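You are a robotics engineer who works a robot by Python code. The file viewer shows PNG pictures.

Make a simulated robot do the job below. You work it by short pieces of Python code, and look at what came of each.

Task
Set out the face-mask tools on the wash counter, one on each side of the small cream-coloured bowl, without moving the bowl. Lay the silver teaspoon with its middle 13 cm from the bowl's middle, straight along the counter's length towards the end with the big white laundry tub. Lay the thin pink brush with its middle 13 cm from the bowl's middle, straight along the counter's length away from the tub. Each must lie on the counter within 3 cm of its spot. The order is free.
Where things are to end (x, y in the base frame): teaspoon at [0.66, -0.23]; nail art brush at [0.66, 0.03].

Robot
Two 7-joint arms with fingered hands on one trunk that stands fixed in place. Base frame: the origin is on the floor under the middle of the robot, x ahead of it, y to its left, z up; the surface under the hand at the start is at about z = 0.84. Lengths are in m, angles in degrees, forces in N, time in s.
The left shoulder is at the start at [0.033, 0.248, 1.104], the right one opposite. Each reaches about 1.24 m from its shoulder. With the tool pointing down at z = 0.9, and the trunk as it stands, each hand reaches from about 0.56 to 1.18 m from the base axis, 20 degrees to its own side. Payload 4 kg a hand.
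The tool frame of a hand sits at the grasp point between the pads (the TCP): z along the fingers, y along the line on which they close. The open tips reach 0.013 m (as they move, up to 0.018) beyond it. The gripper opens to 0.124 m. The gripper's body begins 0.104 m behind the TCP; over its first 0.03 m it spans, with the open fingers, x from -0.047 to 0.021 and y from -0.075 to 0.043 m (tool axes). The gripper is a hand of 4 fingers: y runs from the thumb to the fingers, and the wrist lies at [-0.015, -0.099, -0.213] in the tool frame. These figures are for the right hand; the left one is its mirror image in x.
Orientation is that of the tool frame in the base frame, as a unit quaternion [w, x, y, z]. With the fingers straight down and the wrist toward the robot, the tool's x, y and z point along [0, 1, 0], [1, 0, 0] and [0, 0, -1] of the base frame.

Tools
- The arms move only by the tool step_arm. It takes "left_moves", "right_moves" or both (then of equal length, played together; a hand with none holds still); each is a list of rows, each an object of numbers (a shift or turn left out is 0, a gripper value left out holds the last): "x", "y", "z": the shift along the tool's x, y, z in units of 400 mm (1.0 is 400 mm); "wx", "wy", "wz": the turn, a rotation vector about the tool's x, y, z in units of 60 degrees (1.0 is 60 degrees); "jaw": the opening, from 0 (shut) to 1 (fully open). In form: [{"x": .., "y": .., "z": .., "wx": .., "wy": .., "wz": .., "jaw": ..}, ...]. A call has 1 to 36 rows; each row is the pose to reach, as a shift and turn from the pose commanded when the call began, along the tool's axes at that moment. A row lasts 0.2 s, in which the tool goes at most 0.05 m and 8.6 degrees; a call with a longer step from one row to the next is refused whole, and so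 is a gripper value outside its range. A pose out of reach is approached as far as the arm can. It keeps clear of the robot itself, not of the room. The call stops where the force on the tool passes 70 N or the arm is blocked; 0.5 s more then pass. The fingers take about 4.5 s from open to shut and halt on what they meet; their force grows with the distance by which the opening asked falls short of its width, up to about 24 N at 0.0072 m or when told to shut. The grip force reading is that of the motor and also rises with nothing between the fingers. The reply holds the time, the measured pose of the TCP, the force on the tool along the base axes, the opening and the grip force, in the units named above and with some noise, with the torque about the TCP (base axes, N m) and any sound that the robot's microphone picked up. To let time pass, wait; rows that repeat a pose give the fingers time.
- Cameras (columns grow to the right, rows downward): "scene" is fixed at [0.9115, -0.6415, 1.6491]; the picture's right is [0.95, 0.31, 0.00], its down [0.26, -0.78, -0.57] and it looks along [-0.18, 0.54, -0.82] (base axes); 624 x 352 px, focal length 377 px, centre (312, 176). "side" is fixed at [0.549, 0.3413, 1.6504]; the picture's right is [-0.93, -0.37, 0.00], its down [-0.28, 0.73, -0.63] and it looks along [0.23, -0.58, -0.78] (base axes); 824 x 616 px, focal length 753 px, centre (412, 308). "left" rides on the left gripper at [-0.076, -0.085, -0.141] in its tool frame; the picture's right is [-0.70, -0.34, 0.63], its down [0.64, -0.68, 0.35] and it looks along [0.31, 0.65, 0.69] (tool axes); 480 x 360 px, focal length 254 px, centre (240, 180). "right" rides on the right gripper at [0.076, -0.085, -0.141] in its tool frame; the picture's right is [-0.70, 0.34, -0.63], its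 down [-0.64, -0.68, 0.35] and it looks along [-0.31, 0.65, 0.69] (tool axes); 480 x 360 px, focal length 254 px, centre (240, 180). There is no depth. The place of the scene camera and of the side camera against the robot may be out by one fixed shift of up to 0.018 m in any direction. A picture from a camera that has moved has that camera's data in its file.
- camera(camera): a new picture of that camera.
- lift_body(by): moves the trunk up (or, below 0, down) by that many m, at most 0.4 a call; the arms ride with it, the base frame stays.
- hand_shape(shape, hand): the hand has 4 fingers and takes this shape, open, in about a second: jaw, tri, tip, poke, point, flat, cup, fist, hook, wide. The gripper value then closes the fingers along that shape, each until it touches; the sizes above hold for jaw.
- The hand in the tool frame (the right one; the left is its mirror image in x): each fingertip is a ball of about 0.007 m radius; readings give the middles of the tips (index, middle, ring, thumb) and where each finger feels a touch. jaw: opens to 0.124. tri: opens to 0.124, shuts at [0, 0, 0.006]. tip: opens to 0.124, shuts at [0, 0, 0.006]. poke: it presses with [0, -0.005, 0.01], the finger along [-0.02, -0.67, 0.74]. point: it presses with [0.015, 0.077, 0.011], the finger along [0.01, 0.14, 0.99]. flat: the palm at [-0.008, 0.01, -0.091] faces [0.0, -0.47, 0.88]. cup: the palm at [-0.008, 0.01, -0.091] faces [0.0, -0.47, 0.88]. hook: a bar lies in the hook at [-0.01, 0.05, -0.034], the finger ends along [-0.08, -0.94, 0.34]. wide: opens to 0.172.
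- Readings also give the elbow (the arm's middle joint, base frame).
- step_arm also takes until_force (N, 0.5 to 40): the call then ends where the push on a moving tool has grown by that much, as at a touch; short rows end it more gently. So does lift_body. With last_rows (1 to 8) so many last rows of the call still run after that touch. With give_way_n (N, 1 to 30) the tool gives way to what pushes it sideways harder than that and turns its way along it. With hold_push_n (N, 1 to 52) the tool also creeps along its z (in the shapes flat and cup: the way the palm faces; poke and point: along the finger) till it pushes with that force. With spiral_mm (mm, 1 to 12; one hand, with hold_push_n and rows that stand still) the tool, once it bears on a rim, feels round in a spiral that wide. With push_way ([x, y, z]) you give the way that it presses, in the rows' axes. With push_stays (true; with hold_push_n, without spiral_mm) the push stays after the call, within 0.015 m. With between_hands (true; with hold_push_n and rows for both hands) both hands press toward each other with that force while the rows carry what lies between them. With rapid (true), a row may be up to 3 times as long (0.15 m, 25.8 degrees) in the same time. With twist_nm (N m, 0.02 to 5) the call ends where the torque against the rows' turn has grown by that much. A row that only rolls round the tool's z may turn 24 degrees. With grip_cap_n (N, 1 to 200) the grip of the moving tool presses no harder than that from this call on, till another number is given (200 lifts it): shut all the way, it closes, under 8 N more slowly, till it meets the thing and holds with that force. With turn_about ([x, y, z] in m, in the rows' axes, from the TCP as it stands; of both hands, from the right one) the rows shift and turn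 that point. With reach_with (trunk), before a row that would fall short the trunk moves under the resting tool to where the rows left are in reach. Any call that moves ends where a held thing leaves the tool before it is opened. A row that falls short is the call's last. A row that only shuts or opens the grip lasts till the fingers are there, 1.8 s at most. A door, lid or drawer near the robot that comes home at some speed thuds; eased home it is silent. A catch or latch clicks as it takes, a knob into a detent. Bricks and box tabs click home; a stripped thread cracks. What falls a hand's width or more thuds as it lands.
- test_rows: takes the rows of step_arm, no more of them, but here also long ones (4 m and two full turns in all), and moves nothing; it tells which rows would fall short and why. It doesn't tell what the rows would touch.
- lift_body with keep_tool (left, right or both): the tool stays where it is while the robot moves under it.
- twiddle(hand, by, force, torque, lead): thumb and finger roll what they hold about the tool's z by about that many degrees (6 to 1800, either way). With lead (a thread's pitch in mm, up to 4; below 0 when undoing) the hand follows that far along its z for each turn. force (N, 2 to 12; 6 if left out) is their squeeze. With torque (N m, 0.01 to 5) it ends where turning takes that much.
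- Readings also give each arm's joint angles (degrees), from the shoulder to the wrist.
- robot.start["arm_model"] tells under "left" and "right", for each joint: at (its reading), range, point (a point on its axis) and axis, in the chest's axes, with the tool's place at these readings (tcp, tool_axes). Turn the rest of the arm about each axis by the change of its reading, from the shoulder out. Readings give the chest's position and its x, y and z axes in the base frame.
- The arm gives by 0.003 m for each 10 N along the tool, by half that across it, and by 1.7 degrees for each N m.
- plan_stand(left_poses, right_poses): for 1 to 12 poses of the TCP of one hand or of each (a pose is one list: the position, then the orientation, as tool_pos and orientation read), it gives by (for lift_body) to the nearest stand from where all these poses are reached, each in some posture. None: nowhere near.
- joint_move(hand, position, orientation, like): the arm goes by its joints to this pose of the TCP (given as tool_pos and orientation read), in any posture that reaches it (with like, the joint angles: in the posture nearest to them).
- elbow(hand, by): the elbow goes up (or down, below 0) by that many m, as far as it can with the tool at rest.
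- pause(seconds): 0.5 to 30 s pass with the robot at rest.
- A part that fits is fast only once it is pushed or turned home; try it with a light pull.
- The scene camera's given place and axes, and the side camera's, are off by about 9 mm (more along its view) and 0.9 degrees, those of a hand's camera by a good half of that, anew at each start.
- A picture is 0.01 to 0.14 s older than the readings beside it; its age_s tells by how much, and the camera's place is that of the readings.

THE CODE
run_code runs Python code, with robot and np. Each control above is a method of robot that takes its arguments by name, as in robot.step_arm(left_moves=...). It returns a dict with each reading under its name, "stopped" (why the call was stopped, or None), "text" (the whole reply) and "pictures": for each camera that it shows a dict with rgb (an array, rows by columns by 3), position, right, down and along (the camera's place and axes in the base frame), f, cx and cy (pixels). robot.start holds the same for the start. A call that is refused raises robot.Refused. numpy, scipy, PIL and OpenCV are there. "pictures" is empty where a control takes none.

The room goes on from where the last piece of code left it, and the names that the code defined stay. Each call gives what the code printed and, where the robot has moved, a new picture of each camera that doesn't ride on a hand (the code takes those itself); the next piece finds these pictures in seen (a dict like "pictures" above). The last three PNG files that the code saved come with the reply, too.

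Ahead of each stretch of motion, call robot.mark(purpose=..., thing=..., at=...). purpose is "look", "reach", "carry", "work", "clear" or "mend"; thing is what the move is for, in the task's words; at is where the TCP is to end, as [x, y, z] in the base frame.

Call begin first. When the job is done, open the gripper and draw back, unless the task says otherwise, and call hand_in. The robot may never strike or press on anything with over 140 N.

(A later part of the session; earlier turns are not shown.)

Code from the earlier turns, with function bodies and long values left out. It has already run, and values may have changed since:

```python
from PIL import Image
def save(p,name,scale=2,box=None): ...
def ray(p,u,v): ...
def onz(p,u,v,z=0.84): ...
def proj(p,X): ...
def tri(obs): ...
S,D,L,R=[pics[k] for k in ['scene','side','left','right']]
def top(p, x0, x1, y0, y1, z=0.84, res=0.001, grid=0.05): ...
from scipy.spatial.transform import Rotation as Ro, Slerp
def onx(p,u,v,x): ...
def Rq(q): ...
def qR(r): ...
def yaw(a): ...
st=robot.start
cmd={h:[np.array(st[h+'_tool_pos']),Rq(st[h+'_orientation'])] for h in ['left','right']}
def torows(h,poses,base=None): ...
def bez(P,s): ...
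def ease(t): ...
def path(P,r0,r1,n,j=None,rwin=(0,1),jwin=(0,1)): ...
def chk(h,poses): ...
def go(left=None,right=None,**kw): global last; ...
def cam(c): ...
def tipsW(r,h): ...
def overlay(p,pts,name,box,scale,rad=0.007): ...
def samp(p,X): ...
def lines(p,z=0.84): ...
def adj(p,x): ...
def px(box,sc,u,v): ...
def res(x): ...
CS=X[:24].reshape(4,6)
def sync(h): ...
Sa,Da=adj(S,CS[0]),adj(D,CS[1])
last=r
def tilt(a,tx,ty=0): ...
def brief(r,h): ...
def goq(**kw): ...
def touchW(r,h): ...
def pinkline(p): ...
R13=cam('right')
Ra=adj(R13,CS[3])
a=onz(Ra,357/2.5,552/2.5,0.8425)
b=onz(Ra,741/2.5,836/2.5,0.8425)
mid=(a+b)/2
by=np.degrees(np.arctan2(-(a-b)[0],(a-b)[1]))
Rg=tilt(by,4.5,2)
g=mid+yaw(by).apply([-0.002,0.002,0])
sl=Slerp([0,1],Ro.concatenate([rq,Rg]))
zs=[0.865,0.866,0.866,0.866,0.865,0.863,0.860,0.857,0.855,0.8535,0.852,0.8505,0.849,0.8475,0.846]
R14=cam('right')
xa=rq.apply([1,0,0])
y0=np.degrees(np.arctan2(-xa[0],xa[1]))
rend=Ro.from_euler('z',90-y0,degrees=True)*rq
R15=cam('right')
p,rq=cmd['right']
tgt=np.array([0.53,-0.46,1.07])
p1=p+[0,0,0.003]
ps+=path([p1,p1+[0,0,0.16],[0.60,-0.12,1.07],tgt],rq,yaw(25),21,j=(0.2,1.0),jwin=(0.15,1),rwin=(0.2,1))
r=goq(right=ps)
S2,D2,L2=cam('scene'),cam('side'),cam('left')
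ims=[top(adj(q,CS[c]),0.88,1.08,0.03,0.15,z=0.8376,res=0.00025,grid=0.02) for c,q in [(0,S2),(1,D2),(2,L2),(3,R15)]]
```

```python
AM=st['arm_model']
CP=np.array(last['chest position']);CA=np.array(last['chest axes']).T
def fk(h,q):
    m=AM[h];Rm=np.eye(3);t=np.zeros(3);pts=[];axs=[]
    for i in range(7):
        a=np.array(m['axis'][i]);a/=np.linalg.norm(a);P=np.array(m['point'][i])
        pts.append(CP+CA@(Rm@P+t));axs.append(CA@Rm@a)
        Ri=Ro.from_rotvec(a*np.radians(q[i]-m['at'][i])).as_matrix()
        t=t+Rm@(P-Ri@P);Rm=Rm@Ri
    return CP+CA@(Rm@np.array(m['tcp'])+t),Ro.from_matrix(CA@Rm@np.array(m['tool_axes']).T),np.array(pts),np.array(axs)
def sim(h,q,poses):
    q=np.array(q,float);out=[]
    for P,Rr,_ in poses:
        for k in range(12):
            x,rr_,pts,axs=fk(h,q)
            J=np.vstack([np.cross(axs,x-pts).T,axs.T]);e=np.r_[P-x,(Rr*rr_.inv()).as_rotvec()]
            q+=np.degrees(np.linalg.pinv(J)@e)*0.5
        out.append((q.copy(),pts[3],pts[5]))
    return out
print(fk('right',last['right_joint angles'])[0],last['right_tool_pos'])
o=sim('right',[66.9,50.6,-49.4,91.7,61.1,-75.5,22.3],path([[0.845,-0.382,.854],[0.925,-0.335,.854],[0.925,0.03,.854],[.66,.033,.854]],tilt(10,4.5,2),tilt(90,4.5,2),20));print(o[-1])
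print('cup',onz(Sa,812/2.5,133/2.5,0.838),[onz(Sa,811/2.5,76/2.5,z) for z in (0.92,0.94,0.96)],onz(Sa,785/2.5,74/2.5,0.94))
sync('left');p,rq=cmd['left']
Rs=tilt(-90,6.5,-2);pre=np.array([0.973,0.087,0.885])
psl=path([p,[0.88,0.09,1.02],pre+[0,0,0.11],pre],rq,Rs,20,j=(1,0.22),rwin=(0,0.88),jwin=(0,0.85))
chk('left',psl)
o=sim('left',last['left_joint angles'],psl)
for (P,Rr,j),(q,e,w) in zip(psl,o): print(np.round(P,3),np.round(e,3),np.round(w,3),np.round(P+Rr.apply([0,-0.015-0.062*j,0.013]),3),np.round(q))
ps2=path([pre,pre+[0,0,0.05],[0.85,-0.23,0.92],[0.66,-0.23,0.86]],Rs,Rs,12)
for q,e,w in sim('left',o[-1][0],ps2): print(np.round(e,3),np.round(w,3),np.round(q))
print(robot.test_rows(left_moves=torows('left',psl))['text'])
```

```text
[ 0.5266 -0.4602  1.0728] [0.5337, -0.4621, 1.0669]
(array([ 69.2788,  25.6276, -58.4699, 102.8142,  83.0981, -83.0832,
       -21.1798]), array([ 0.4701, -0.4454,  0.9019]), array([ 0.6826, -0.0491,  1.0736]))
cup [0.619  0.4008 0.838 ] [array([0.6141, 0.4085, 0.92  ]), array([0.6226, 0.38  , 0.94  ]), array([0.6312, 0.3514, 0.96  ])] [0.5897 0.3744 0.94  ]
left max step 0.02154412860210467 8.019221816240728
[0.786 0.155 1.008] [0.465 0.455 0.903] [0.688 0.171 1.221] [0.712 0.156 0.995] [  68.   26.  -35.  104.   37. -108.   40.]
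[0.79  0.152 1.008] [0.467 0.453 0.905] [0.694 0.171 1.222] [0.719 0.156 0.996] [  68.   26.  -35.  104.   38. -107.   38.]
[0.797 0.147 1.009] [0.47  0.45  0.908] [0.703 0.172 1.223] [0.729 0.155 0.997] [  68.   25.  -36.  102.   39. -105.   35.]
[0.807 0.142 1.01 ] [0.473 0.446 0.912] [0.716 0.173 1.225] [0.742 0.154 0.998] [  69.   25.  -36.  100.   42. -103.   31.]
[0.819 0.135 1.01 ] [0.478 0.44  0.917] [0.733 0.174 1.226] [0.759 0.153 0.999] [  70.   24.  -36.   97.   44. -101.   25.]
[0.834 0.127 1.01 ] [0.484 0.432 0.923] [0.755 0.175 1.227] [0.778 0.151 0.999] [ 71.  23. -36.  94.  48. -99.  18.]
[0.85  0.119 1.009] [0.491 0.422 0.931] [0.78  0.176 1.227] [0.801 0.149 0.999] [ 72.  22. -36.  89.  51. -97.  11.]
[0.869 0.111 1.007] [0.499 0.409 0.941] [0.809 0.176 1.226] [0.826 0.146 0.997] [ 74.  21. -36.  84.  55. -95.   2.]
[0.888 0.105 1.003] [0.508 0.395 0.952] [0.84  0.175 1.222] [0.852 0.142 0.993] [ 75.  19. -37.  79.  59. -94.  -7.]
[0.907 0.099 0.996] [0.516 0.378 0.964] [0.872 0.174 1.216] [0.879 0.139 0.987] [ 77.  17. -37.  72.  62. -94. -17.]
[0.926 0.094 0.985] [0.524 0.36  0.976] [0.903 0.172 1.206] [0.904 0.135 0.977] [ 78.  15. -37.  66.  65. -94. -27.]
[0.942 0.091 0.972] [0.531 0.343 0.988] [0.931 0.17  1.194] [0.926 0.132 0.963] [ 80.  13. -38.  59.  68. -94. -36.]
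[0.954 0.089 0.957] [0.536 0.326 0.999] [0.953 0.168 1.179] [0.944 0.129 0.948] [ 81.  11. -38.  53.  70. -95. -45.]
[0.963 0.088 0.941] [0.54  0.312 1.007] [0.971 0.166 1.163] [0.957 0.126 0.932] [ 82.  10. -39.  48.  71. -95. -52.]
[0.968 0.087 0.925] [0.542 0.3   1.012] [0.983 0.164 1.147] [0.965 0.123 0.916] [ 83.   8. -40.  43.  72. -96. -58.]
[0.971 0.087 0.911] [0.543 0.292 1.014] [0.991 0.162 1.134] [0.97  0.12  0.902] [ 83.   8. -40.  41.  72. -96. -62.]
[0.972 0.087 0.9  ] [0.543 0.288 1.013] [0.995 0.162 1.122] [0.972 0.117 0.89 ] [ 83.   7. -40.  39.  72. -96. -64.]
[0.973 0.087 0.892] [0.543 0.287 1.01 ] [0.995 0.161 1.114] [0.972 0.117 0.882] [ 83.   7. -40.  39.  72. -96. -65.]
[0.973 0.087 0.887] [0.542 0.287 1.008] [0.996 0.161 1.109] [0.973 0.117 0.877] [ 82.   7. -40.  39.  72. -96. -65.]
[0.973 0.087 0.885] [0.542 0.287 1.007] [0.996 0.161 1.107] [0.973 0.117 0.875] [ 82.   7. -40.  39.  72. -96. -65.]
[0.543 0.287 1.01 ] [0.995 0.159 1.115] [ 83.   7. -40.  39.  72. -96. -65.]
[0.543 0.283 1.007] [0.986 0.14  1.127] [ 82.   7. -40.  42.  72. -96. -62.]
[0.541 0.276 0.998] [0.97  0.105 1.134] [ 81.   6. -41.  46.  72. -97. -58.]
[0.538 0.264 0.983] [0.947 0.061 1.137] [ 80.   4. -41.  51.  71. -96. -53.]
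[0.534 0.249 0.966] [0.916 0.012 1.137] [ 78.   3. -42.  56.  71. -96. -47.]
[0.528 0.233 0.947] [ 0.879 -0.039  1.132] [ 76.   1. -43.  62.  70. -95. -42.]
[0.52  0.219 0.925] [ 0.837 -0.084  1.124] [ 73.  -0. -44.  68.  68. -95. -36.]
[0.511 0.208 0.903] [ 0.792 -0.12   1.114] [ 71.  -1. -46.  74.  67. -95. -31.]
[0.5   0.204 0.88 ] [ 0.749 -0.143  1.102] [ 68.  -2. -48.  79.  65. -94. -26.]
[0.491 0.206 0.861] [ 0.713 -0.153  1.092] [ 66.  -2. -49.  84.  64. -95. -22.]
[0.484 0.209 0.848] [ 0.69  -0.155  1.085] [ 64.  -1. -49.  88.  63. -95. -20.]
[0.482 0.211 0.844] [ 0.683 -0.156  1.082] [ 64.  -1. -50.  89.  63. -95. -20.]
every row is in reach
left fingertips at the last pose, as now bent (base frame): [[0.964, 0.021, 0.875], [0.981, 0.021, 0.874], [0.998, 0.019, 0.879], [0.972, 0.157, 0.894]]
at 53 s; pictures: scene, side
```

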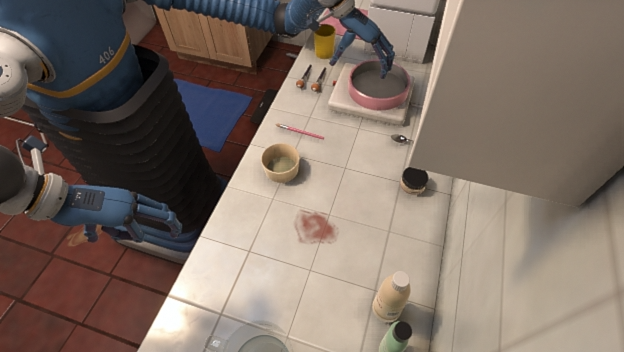

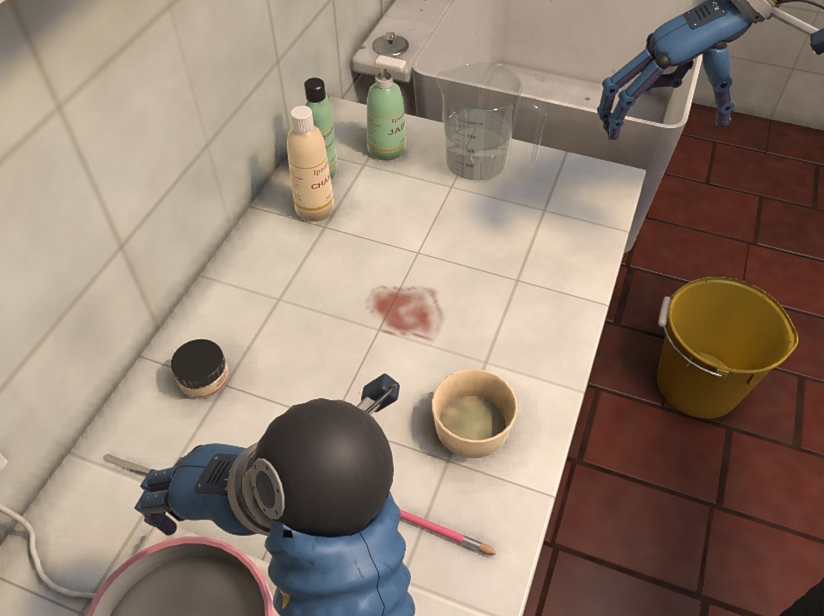

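```python
robot.mark(purpose='reach',thing='silver teaspoon',at=[0.973,0.087,0.854])
r=robot.elbow(hand='left',by=0.16);last=r;brief(r,'left')
r=robot.hand_shape(shape='tri',hand='left');last=r
sync('left');p,rq=cmd['left']
psl=path([p,[0.88,0.09,1.02],pre+[0,0,0.11],pre],rq,Rs,20,j=(1,0.22),rwin=(0,0.88),jwin=(0,0.85))
o=sim('left',last['left_joint angles'],psl);print(o[8],o[-1])
t=robot.test_rows(left_moves=torows('left',psl))['text'];print(t)
assert t.startswith('every row')
r=goq(left=psl)
print(tipsW(r,'left'))
L3=cam('left');save(L3,'left.png',2.5)
Image.fromarray(top(adj(L3,CS[2]),0.88,1.08,0.0,0.15,z=0.8376,res=0.00025,grid=0.02)).save('a.png')
```

```text
tool_pos [0.785, 0.1559, 1.0073]
orientation [-0.003, 0.708, 0.707, -0.001]
wrist_force [0.1, 0.0, 0.1]
finger_gap 0.1236
gripper_force 0.0
fingertips [[-0.0084, 0.0686, 0.0052], [0.0091, 0.0692, 0.0045], [0.0252, 0.0703, -0.0006], [-0.0002, -0.069, 0.0007]]
touch None
elbow [0.4445, 0.5598, 1.0651]
joint angles [88.7, 40.6, -66.1, 105.6, 56.7, -91.1, 57.5]
t 54.8 stopped None []
(array([ 88.9052,  29.4174, -63.8621,  78.6992,  78.9066, -77.4426,
        -0.9375]), array([0.4989, 0.4741, 1.0605]), array([0.8398, 0.1753, 1.2223])) (array([ 88.1032,  11.5104, -63.0477,  38.6658,  93.623 , -87.8607,
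       -64.3345]), array([0.5447, 0.3191, 1.0477]), array([0.9956, 0.1614, 1.1074]))
every row is in reach
left fingertips at the last pose, as now bent (base frame): [[0.962, 0.02, 0.875], [0.98, 0.02, 0.874], [0.998, 0.092, 0.954], [0.972, 0.157, 0.894]]
-- left
tool_pos [0.9715, 0.0883, 0.888]
orientation [-0.054, 0.998, 0.001, -0.016]
wrist_force [0.0, -0.7, -0.4]
finger_gap 0.0271
gripper_force 0.1
fingertips [[-0.0082, 0.0205, 0.0028], [0.0089, 0.0205, 0.004], [0.024, -0.0099, -0.067], [0.0003, -0.0212, 0.0071]]
touch None
elbow [0.5425, 0.3361, 1.0429]
joint angles [87.5, 13.2, -61.7, 42.3, 93.0, -88.1, -62.4]
t 61.9 stopped None []
[[0.9632 0.0682 0.8833]
 [0.9803 0.0684 0.8815]
 [0.9976 0.091  0.9549]
 [0.9716 0.1101 0.8832]]
at 63 s; pictures: scene, side, left.png, a.png
```

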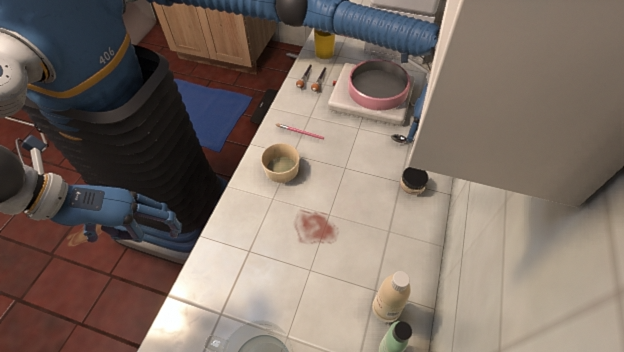

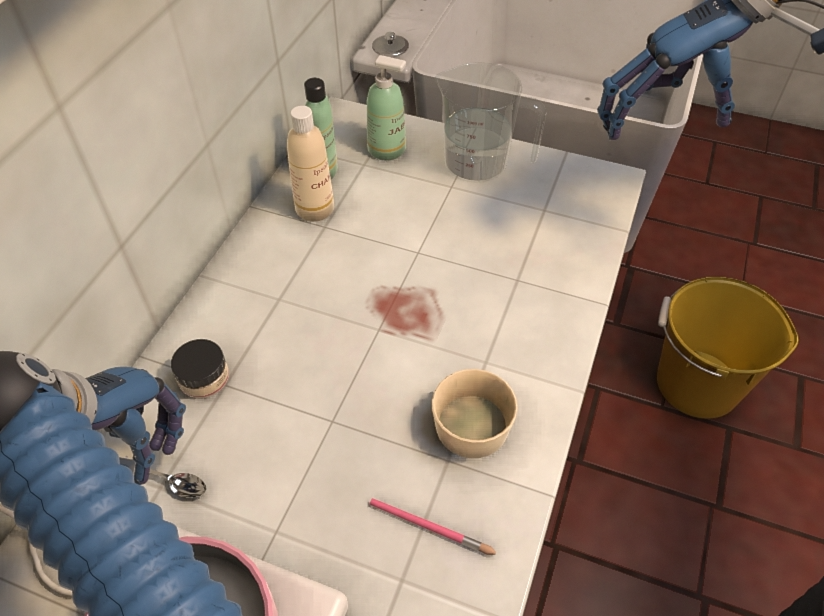

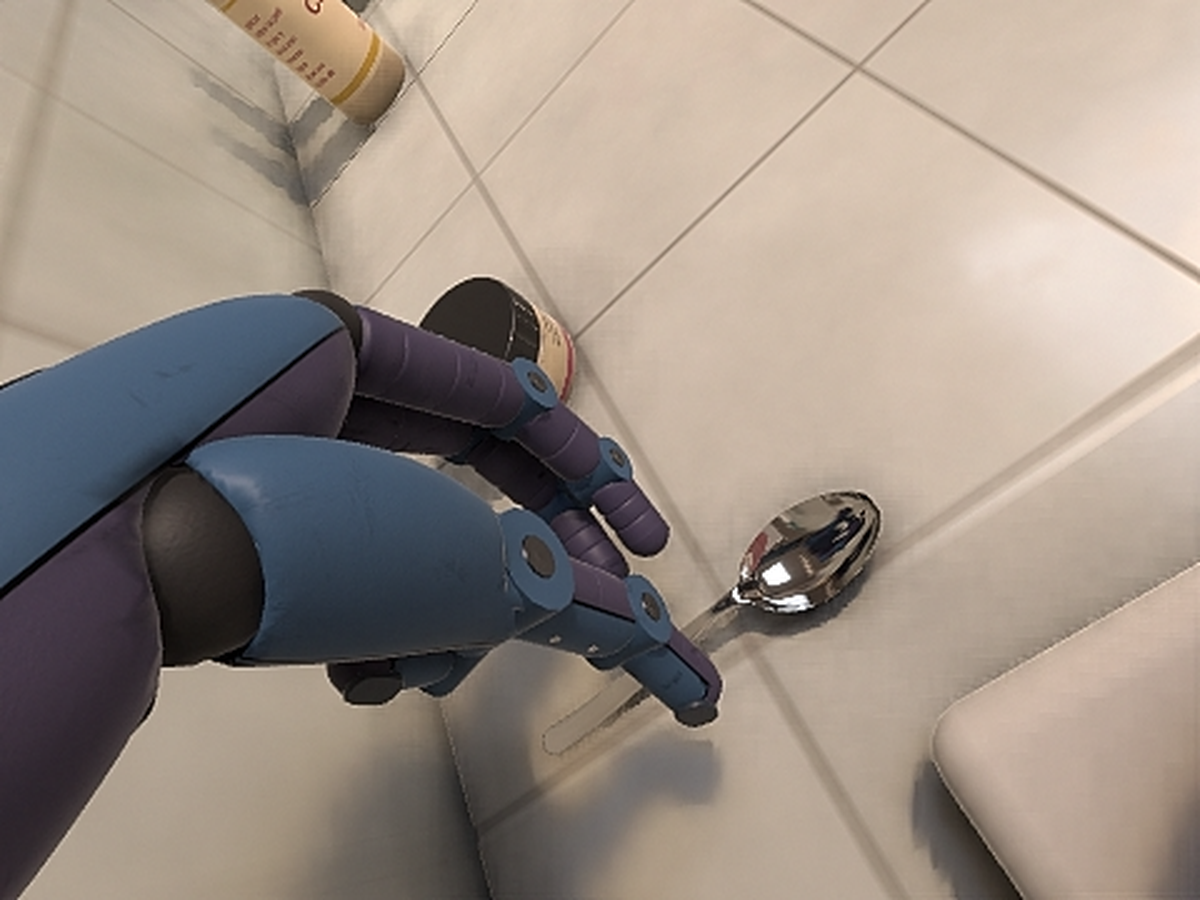

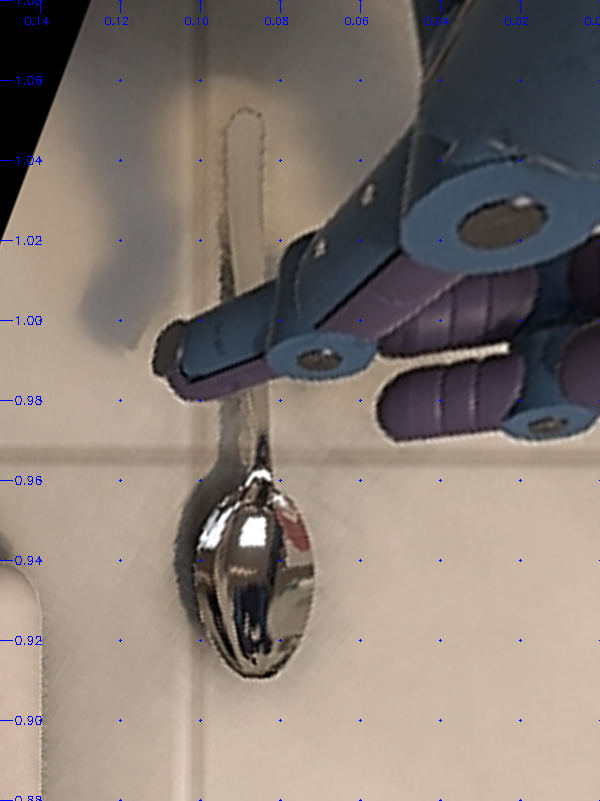

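```python
sync('left');p,rq=cmd['left']
robot.mark(purpose='reach',thing='silver teaspoon',at=[0.976,0.0885,0.854])
ps=[([0.976,0.0885,z],Rs,None) for z in [0.883,0.878,0.873,0.868,0.863,0.859,0.856,0.854,0.8525,0.851,0.8495,0.848,0.8465]]
r=goq(left=ps,until_force=3)
print(tipsW(r,'left'),touchW(r,'left'))
L4=cam('left');save(L4,'left.png',2.5)
save(cam('side'),'a.png',8,(110,420,220,520))
```

```text
-- left
tool_pos [0.9757, 0.0891, 0.8558]
orientation [-0.058, 0.998, 0.002, -0.02]
wrist_force [0.7, 0.4, 1.4]
finger_gap 0.0264
gripper_force 0.0
fingertips [[-0.0074, 0.02, 0.0048], [0.0087, 0.0202, 0.0053], [0.024, -0.0099, -0.067], [0.0003, -0.0212, 0.0071]]
touch [[-0.0042, 0.0202, 0.0134], [0.0128, 0.0186, 0.0119], None, None]
elbow [0.5425, 0.3265, 1.0348]
joint angles [86.5, 12.3, -63.4, 40.0, 93.3, -86.5, -64.4]
t 65.6 stopped stopped in row 9 (left hand): the force on the tool changed by as much as was asked; the commanded pose now lies on the row's line, as far along as the tool got ["stopped in row 9 (left hand): the force on the tool changed by as much as was asked; the commanded pose now lies on the row's line, as far along as the tool got"]
[[0.9681 0.0697 0.849 ]
 [0.9842 0.0697 0.8479]
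 [1.0024 0.0913 0.9225]
 [0.9757 0.111  0.8512]] [array([0.971 , 0.0706, 0.8403]), array([0.988 , 0.0721, 0.8413]), None, None]
at 67 s; pictures: scene, side, left.png, a.png
```

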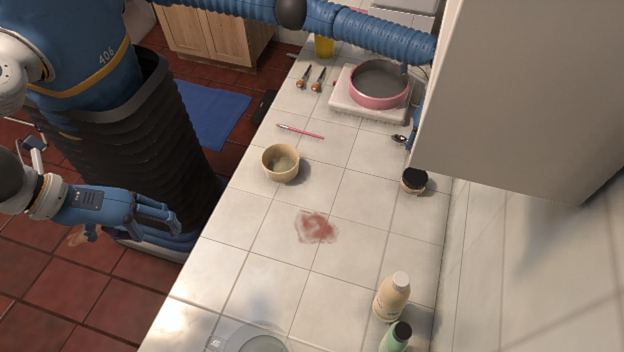

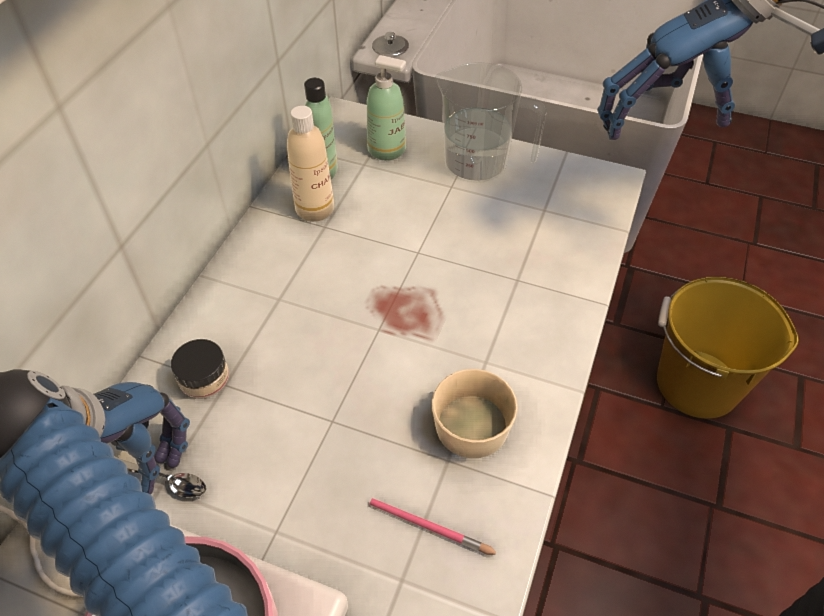

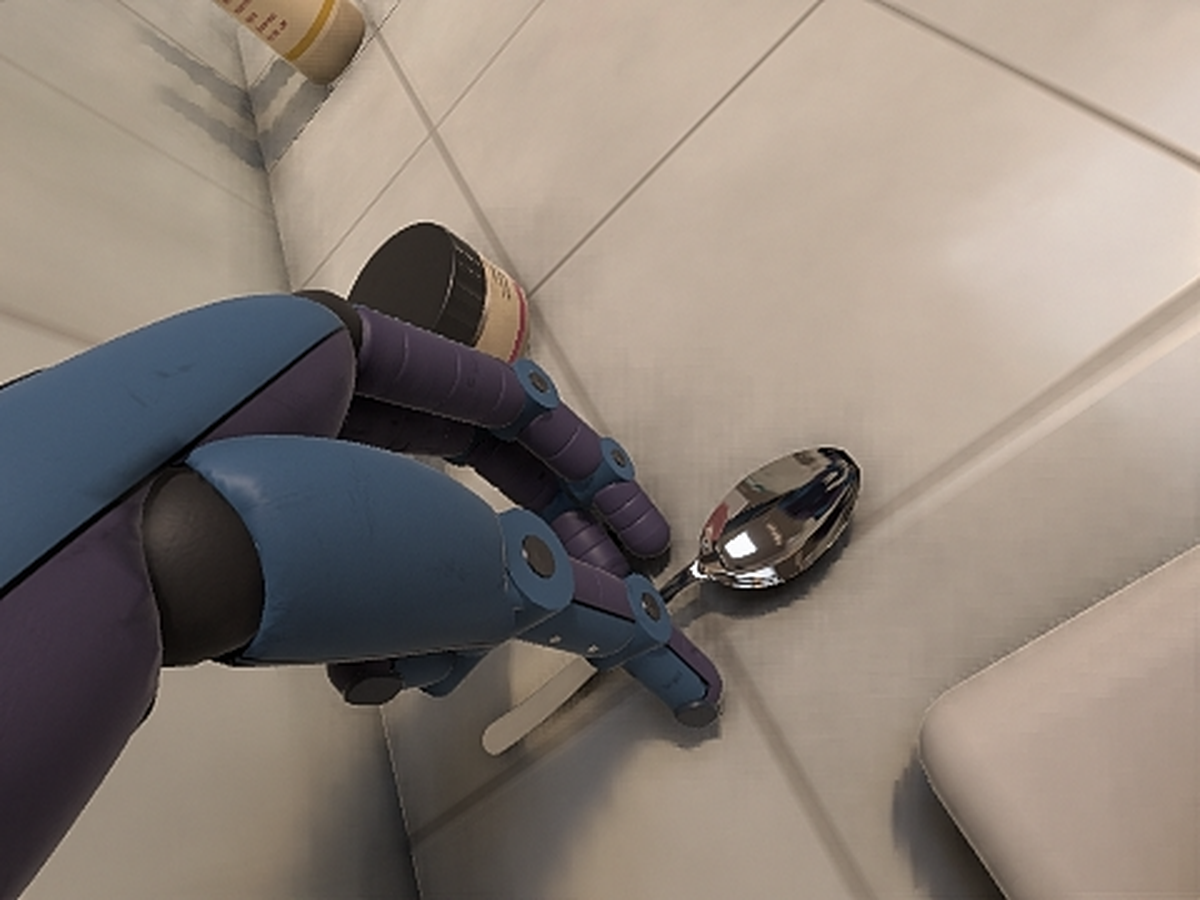

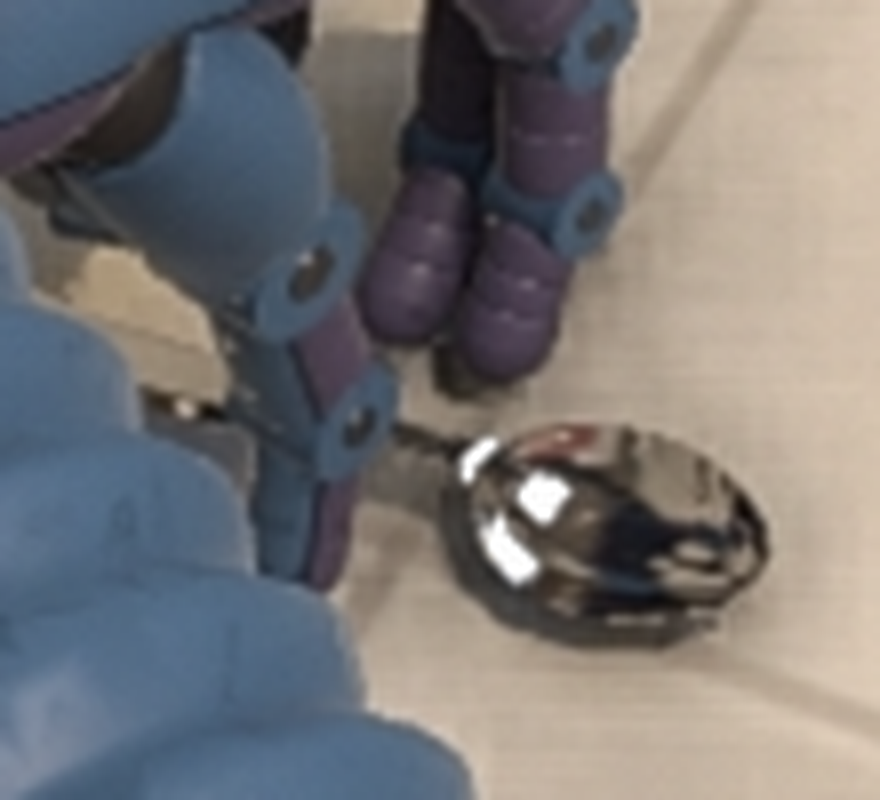

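```python
sync('left');p,rq=cmd['left']
r=goq(left=[(p+[0,-0.0003,-0.0004*min(i+1,4)],rq,0.0) for i in range(7)],grip_cap_n=3)
print(tipsW(r,'left'),touchW(r,'left'),r.get('left_mean force'))
L5=cam('left');save(L5,'left.png',2.5)
save(cam('side'),'a.png',8,(110,420,220,520))
```

```text
-- left
tool_pos [0.9763, 0.0865, 0.8547]
orientation [-0.059, 0.998, 0.002, -0.02]
wrist_force [-0.2, 0.6, 1.7]
finger_gap 0.0043
gripper_force 3.1
fingertips [[-0.0092, 0.0058, 0.0056], [0.0077, 0.0072, 0.0045], [0.0243, -0.009, -0.073], [-0.0006, -0.0119, 0.0072]]
touch [[-0.0085, 0.0013, 0.0033], [0.0085, 0.0019, 0.0047], None, [0.0004, -0.0051, 0.0032]]
elbow [0.5443, 0.324, 1.0336]
joint angles [86.5, 12.2, -63.4, 39.8, 93.2, -86.4, -64.5]
t 71.6 stopped None []
[[0.9669 0.0813 0.8488]
 [0.9838 0.0799 0.8491]
 [1.0035 0.087  0.9272]
 [0.9754 0.0992 0.849 ]] [array([0.9677, 0.0855, 0.8516]), array([0.9846, 0.0852, 0.8495]), None, array([0.9766, 0.0919, 0.8521])] [-0.38, 0.23, 1.14]
at 73 s; pictures: scene, side, left.png, a.png
```

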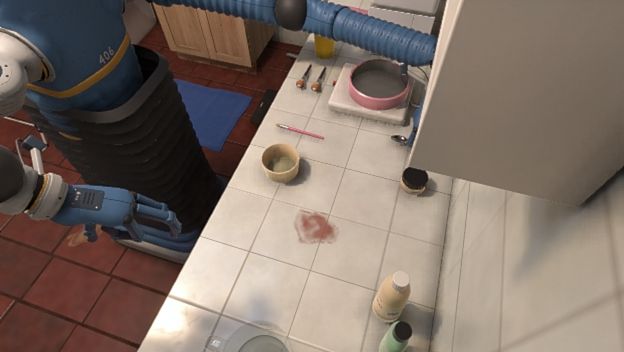

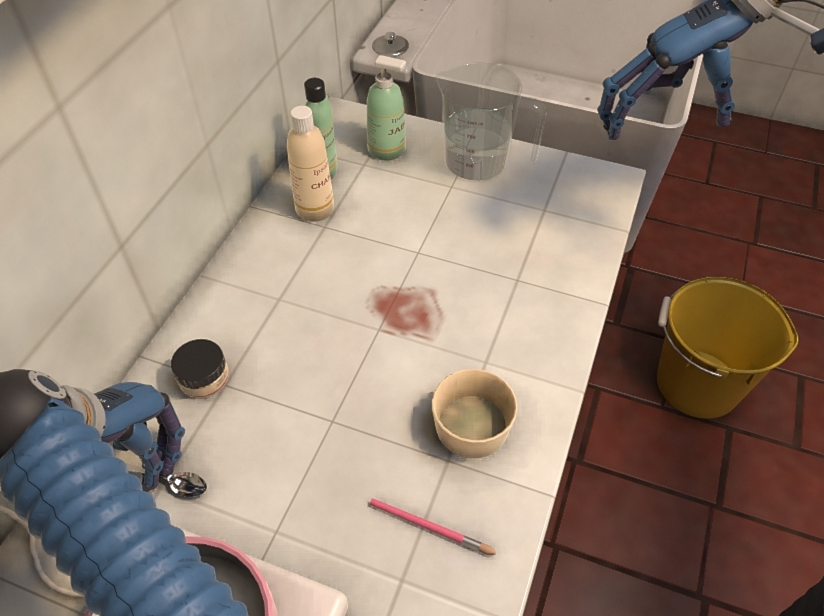

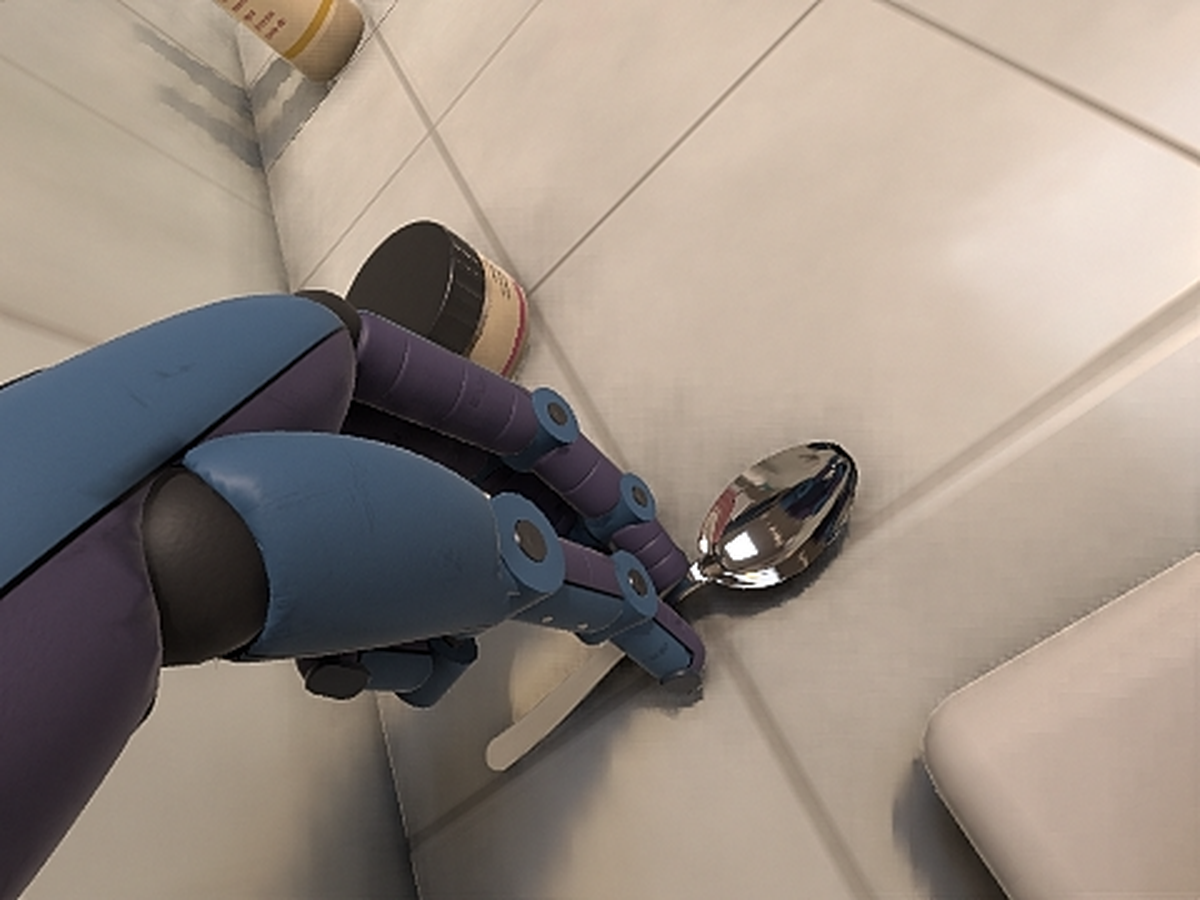

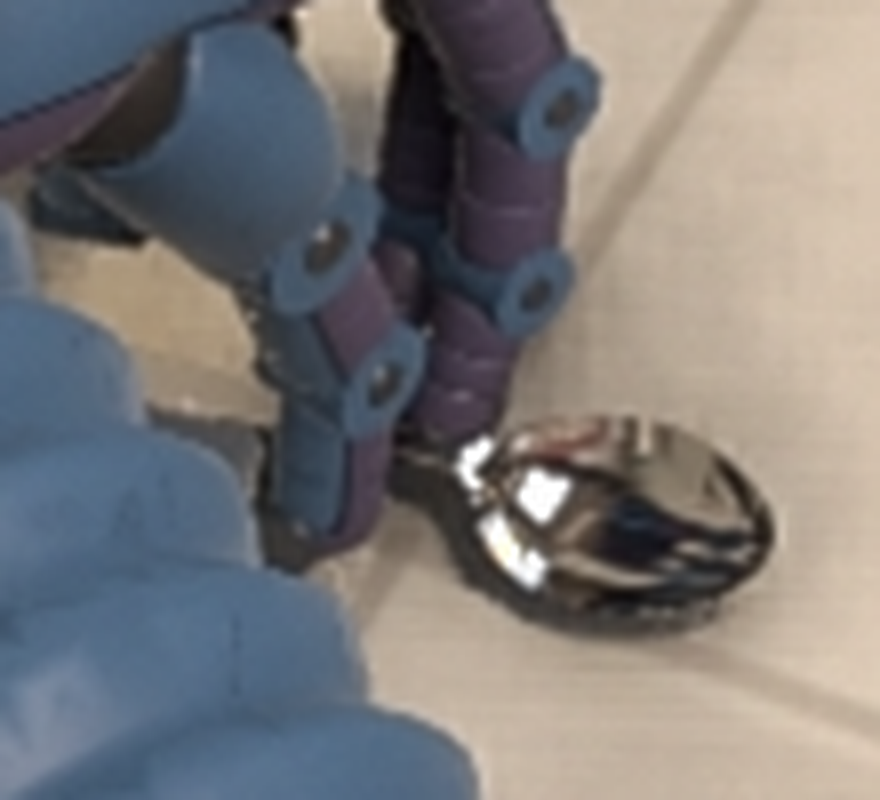

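```python
sync('left');p,rq=cmd['left'];pg,rg=p.copy(),rq
La=adj(L5,CS[2]);a=onz(La,846/2.5,447/2.5,0.847);b=onz(La,490/2.5,766/2.5,0.840);print(a,b,(a+b)/2)
m=(a+b)/2
tgt=np.array([0.66,-0.23,0])-(m-p);tgt[2]=p[2]+0.008;print(tgt)
zc_=p[2]+0.022
ps=[(p+[0,0,0.002],rq,None),(p+[0,0,0.007],rq,None)]
pp=path([[p[0],p[1],zc_],[0.78,0.05,zc_],[0.90,-0.232,zc_],[tgt[0],tgt[1],zc_]],rq,rq,22)
n=len(pp)
for i,(P,Rr,j) in enumerate(pp):
    P=P.copy();P[2]=min(zc_,p[2]+0.007+0.005*(i+1),tgt[2]+0.0035*(n-1-i));ps.append((P,Rr,j))
chk('left',ps)
o=sim('left',last['left_joint angles'],ps)
dm_=[]
for (P,Rr,_),(q,e,w) in zip(ps,o):
    pts=[P-p+a+(b-a)*s for s in np.linspace(0,1,15)]
    dm_.append([min(np.hypot(q[0]-cx,q[1]-cy)-rad for q in pts) for cx,cy,rad in [(0.657,-0.10,0.055),(1.0,-0.05,0.036)]]+[np.linalg.norm(e-[0.62,0.39,0.935])])
print(np.min(dm_,0),o[-1]);assert np.min(dm_)>0.03 and o[-1][1][2]>0.92
t=robot.test_rows(left_moves=torows('left',ps))['text'];print(t);assert t.startswith('every row')
robot.mark(purpose='carry',thing='silver teaspoon',at=[float(tgt[0]),float(tgt[1]),0.855])
r=goq(left=ps)
print(tipsW(r,'left'),touchW(r,'left'))
L6=cam('left');save(L6,'left.png',2.5)
```

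```text
[0.9102 0.0861 0.847 ] [1.0514 0.0962 0.84  ] [0.9808 0.0911 0.8435]
[ 0.6555 -0.2346  0.8627]
left max step 0.03501403264705485 2.490867384235085e-17
[0.0446 0.0418 0.1139] (array([ 79.6956,   7.6456, -71.1587,  88.8755,  81.5863, -76.5118,
       -12.7412]), array([0.5334, 0.2822, 0.9675]), array([ 0.6789, -0.1612,  1.0853]))
every row is in reach
left fingertips at the last pose, as now bent (base frame): [[0.645, -0.237, 0.855], [0.662, -0.238, 0.854], [0.681, -0.231, 0.934], [0.654, -0.219, 0.855]]
-- left
tool_pos [0.6524, -0.2316, 0.8605]
orientation [-0.058, 0.998, 0.002, -0.02]
wrist_force [-0.8, 0.6, -1.0]
finger_gap 0.0027
gripper_force 2.8
fingertips [[-0.0088, 0.0061, 0.0057], [0.0095, 0.0071, 0.0046], [0.0244, -0.0091, -0.0738], [0.0004, -0.0112, 0.0076]]
touch [[-0.0082, -0.0002, 0.0046], [0.01, 0.0009, 0.0046], None, [-0.0004, -0.0032, 0.0061]]
elbow [0.532, 0.2899, 0.9652]
joint angles [79.4, 8.6, -70.9, 90.8, 81.1, -76.6, -11.9]
t 80.8 stopped None []
[[ 0.6434 -0.2371  0.8545]
 [ 0.6617 -0.2381  0.8547]
 [ 0.6797 -0.2309  0.9338]
 [ 0.6525 -0.2196  0.8542]] [array([ 0.644 , -0.2309,  0.8563]), array([ 0.6622, -0.2319,  0.8554]), None, array([ 0.6517, -0.2277,  0.8548])]
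at 82 s; pictures: scene, side, left.png
```

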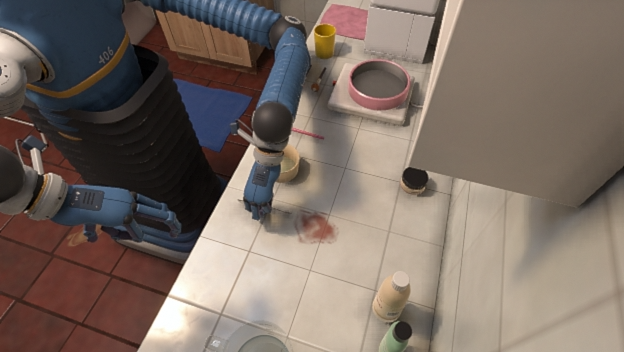

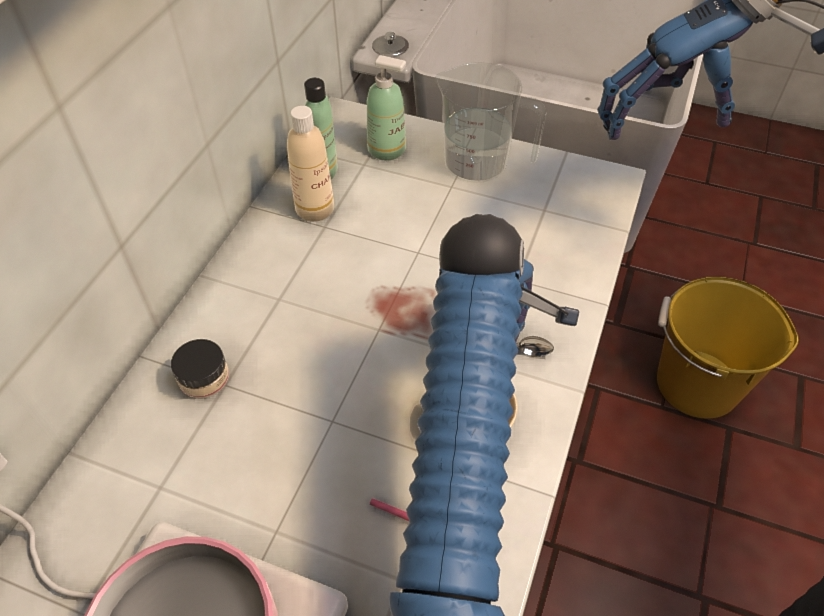

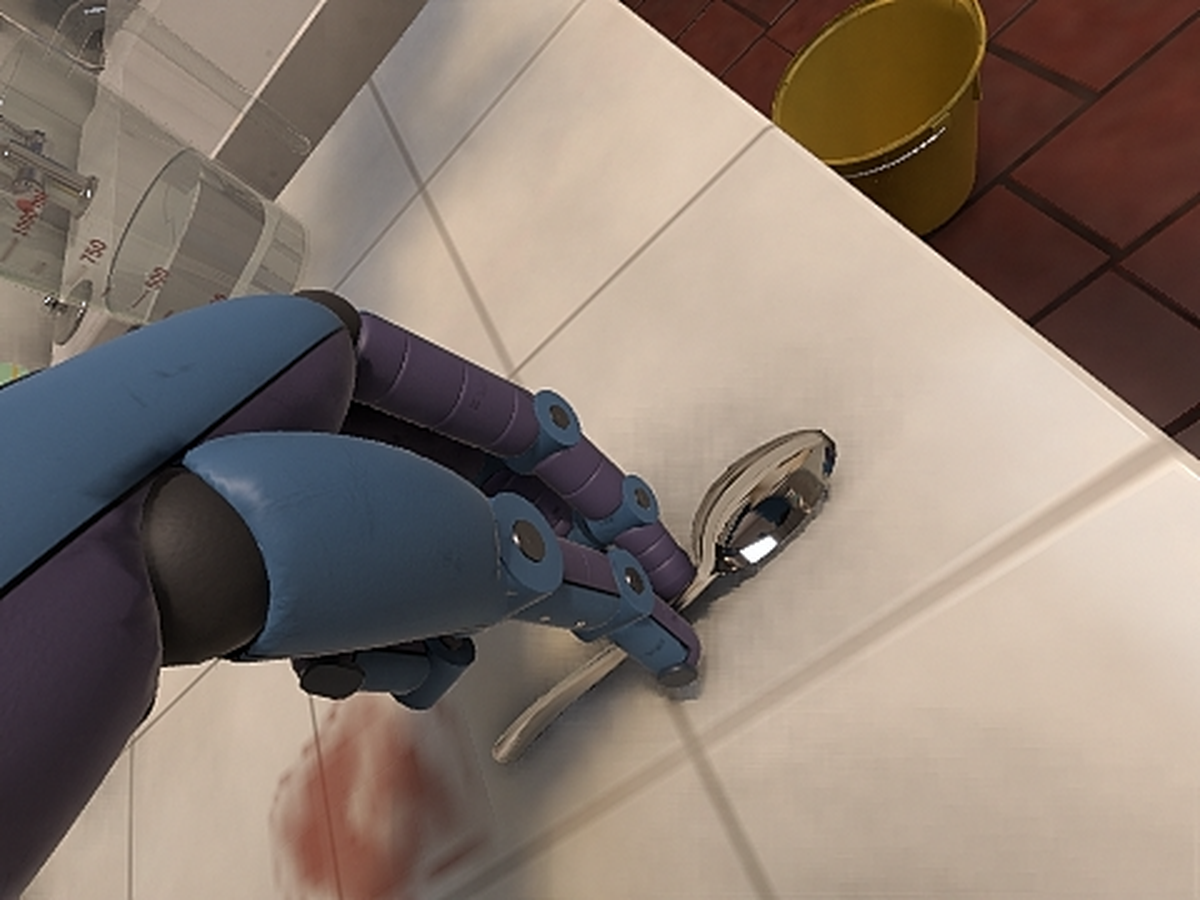

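```python
save(L6,'a.png',7,(180,155,350,320))
save(seen['side'],'b.png',12,(500,315,575,380))
save(seen['scene'],'c.png',12,(225,180,305,240))
```

```text
at 82 s; pictures: a.png, b.png, c.png
```

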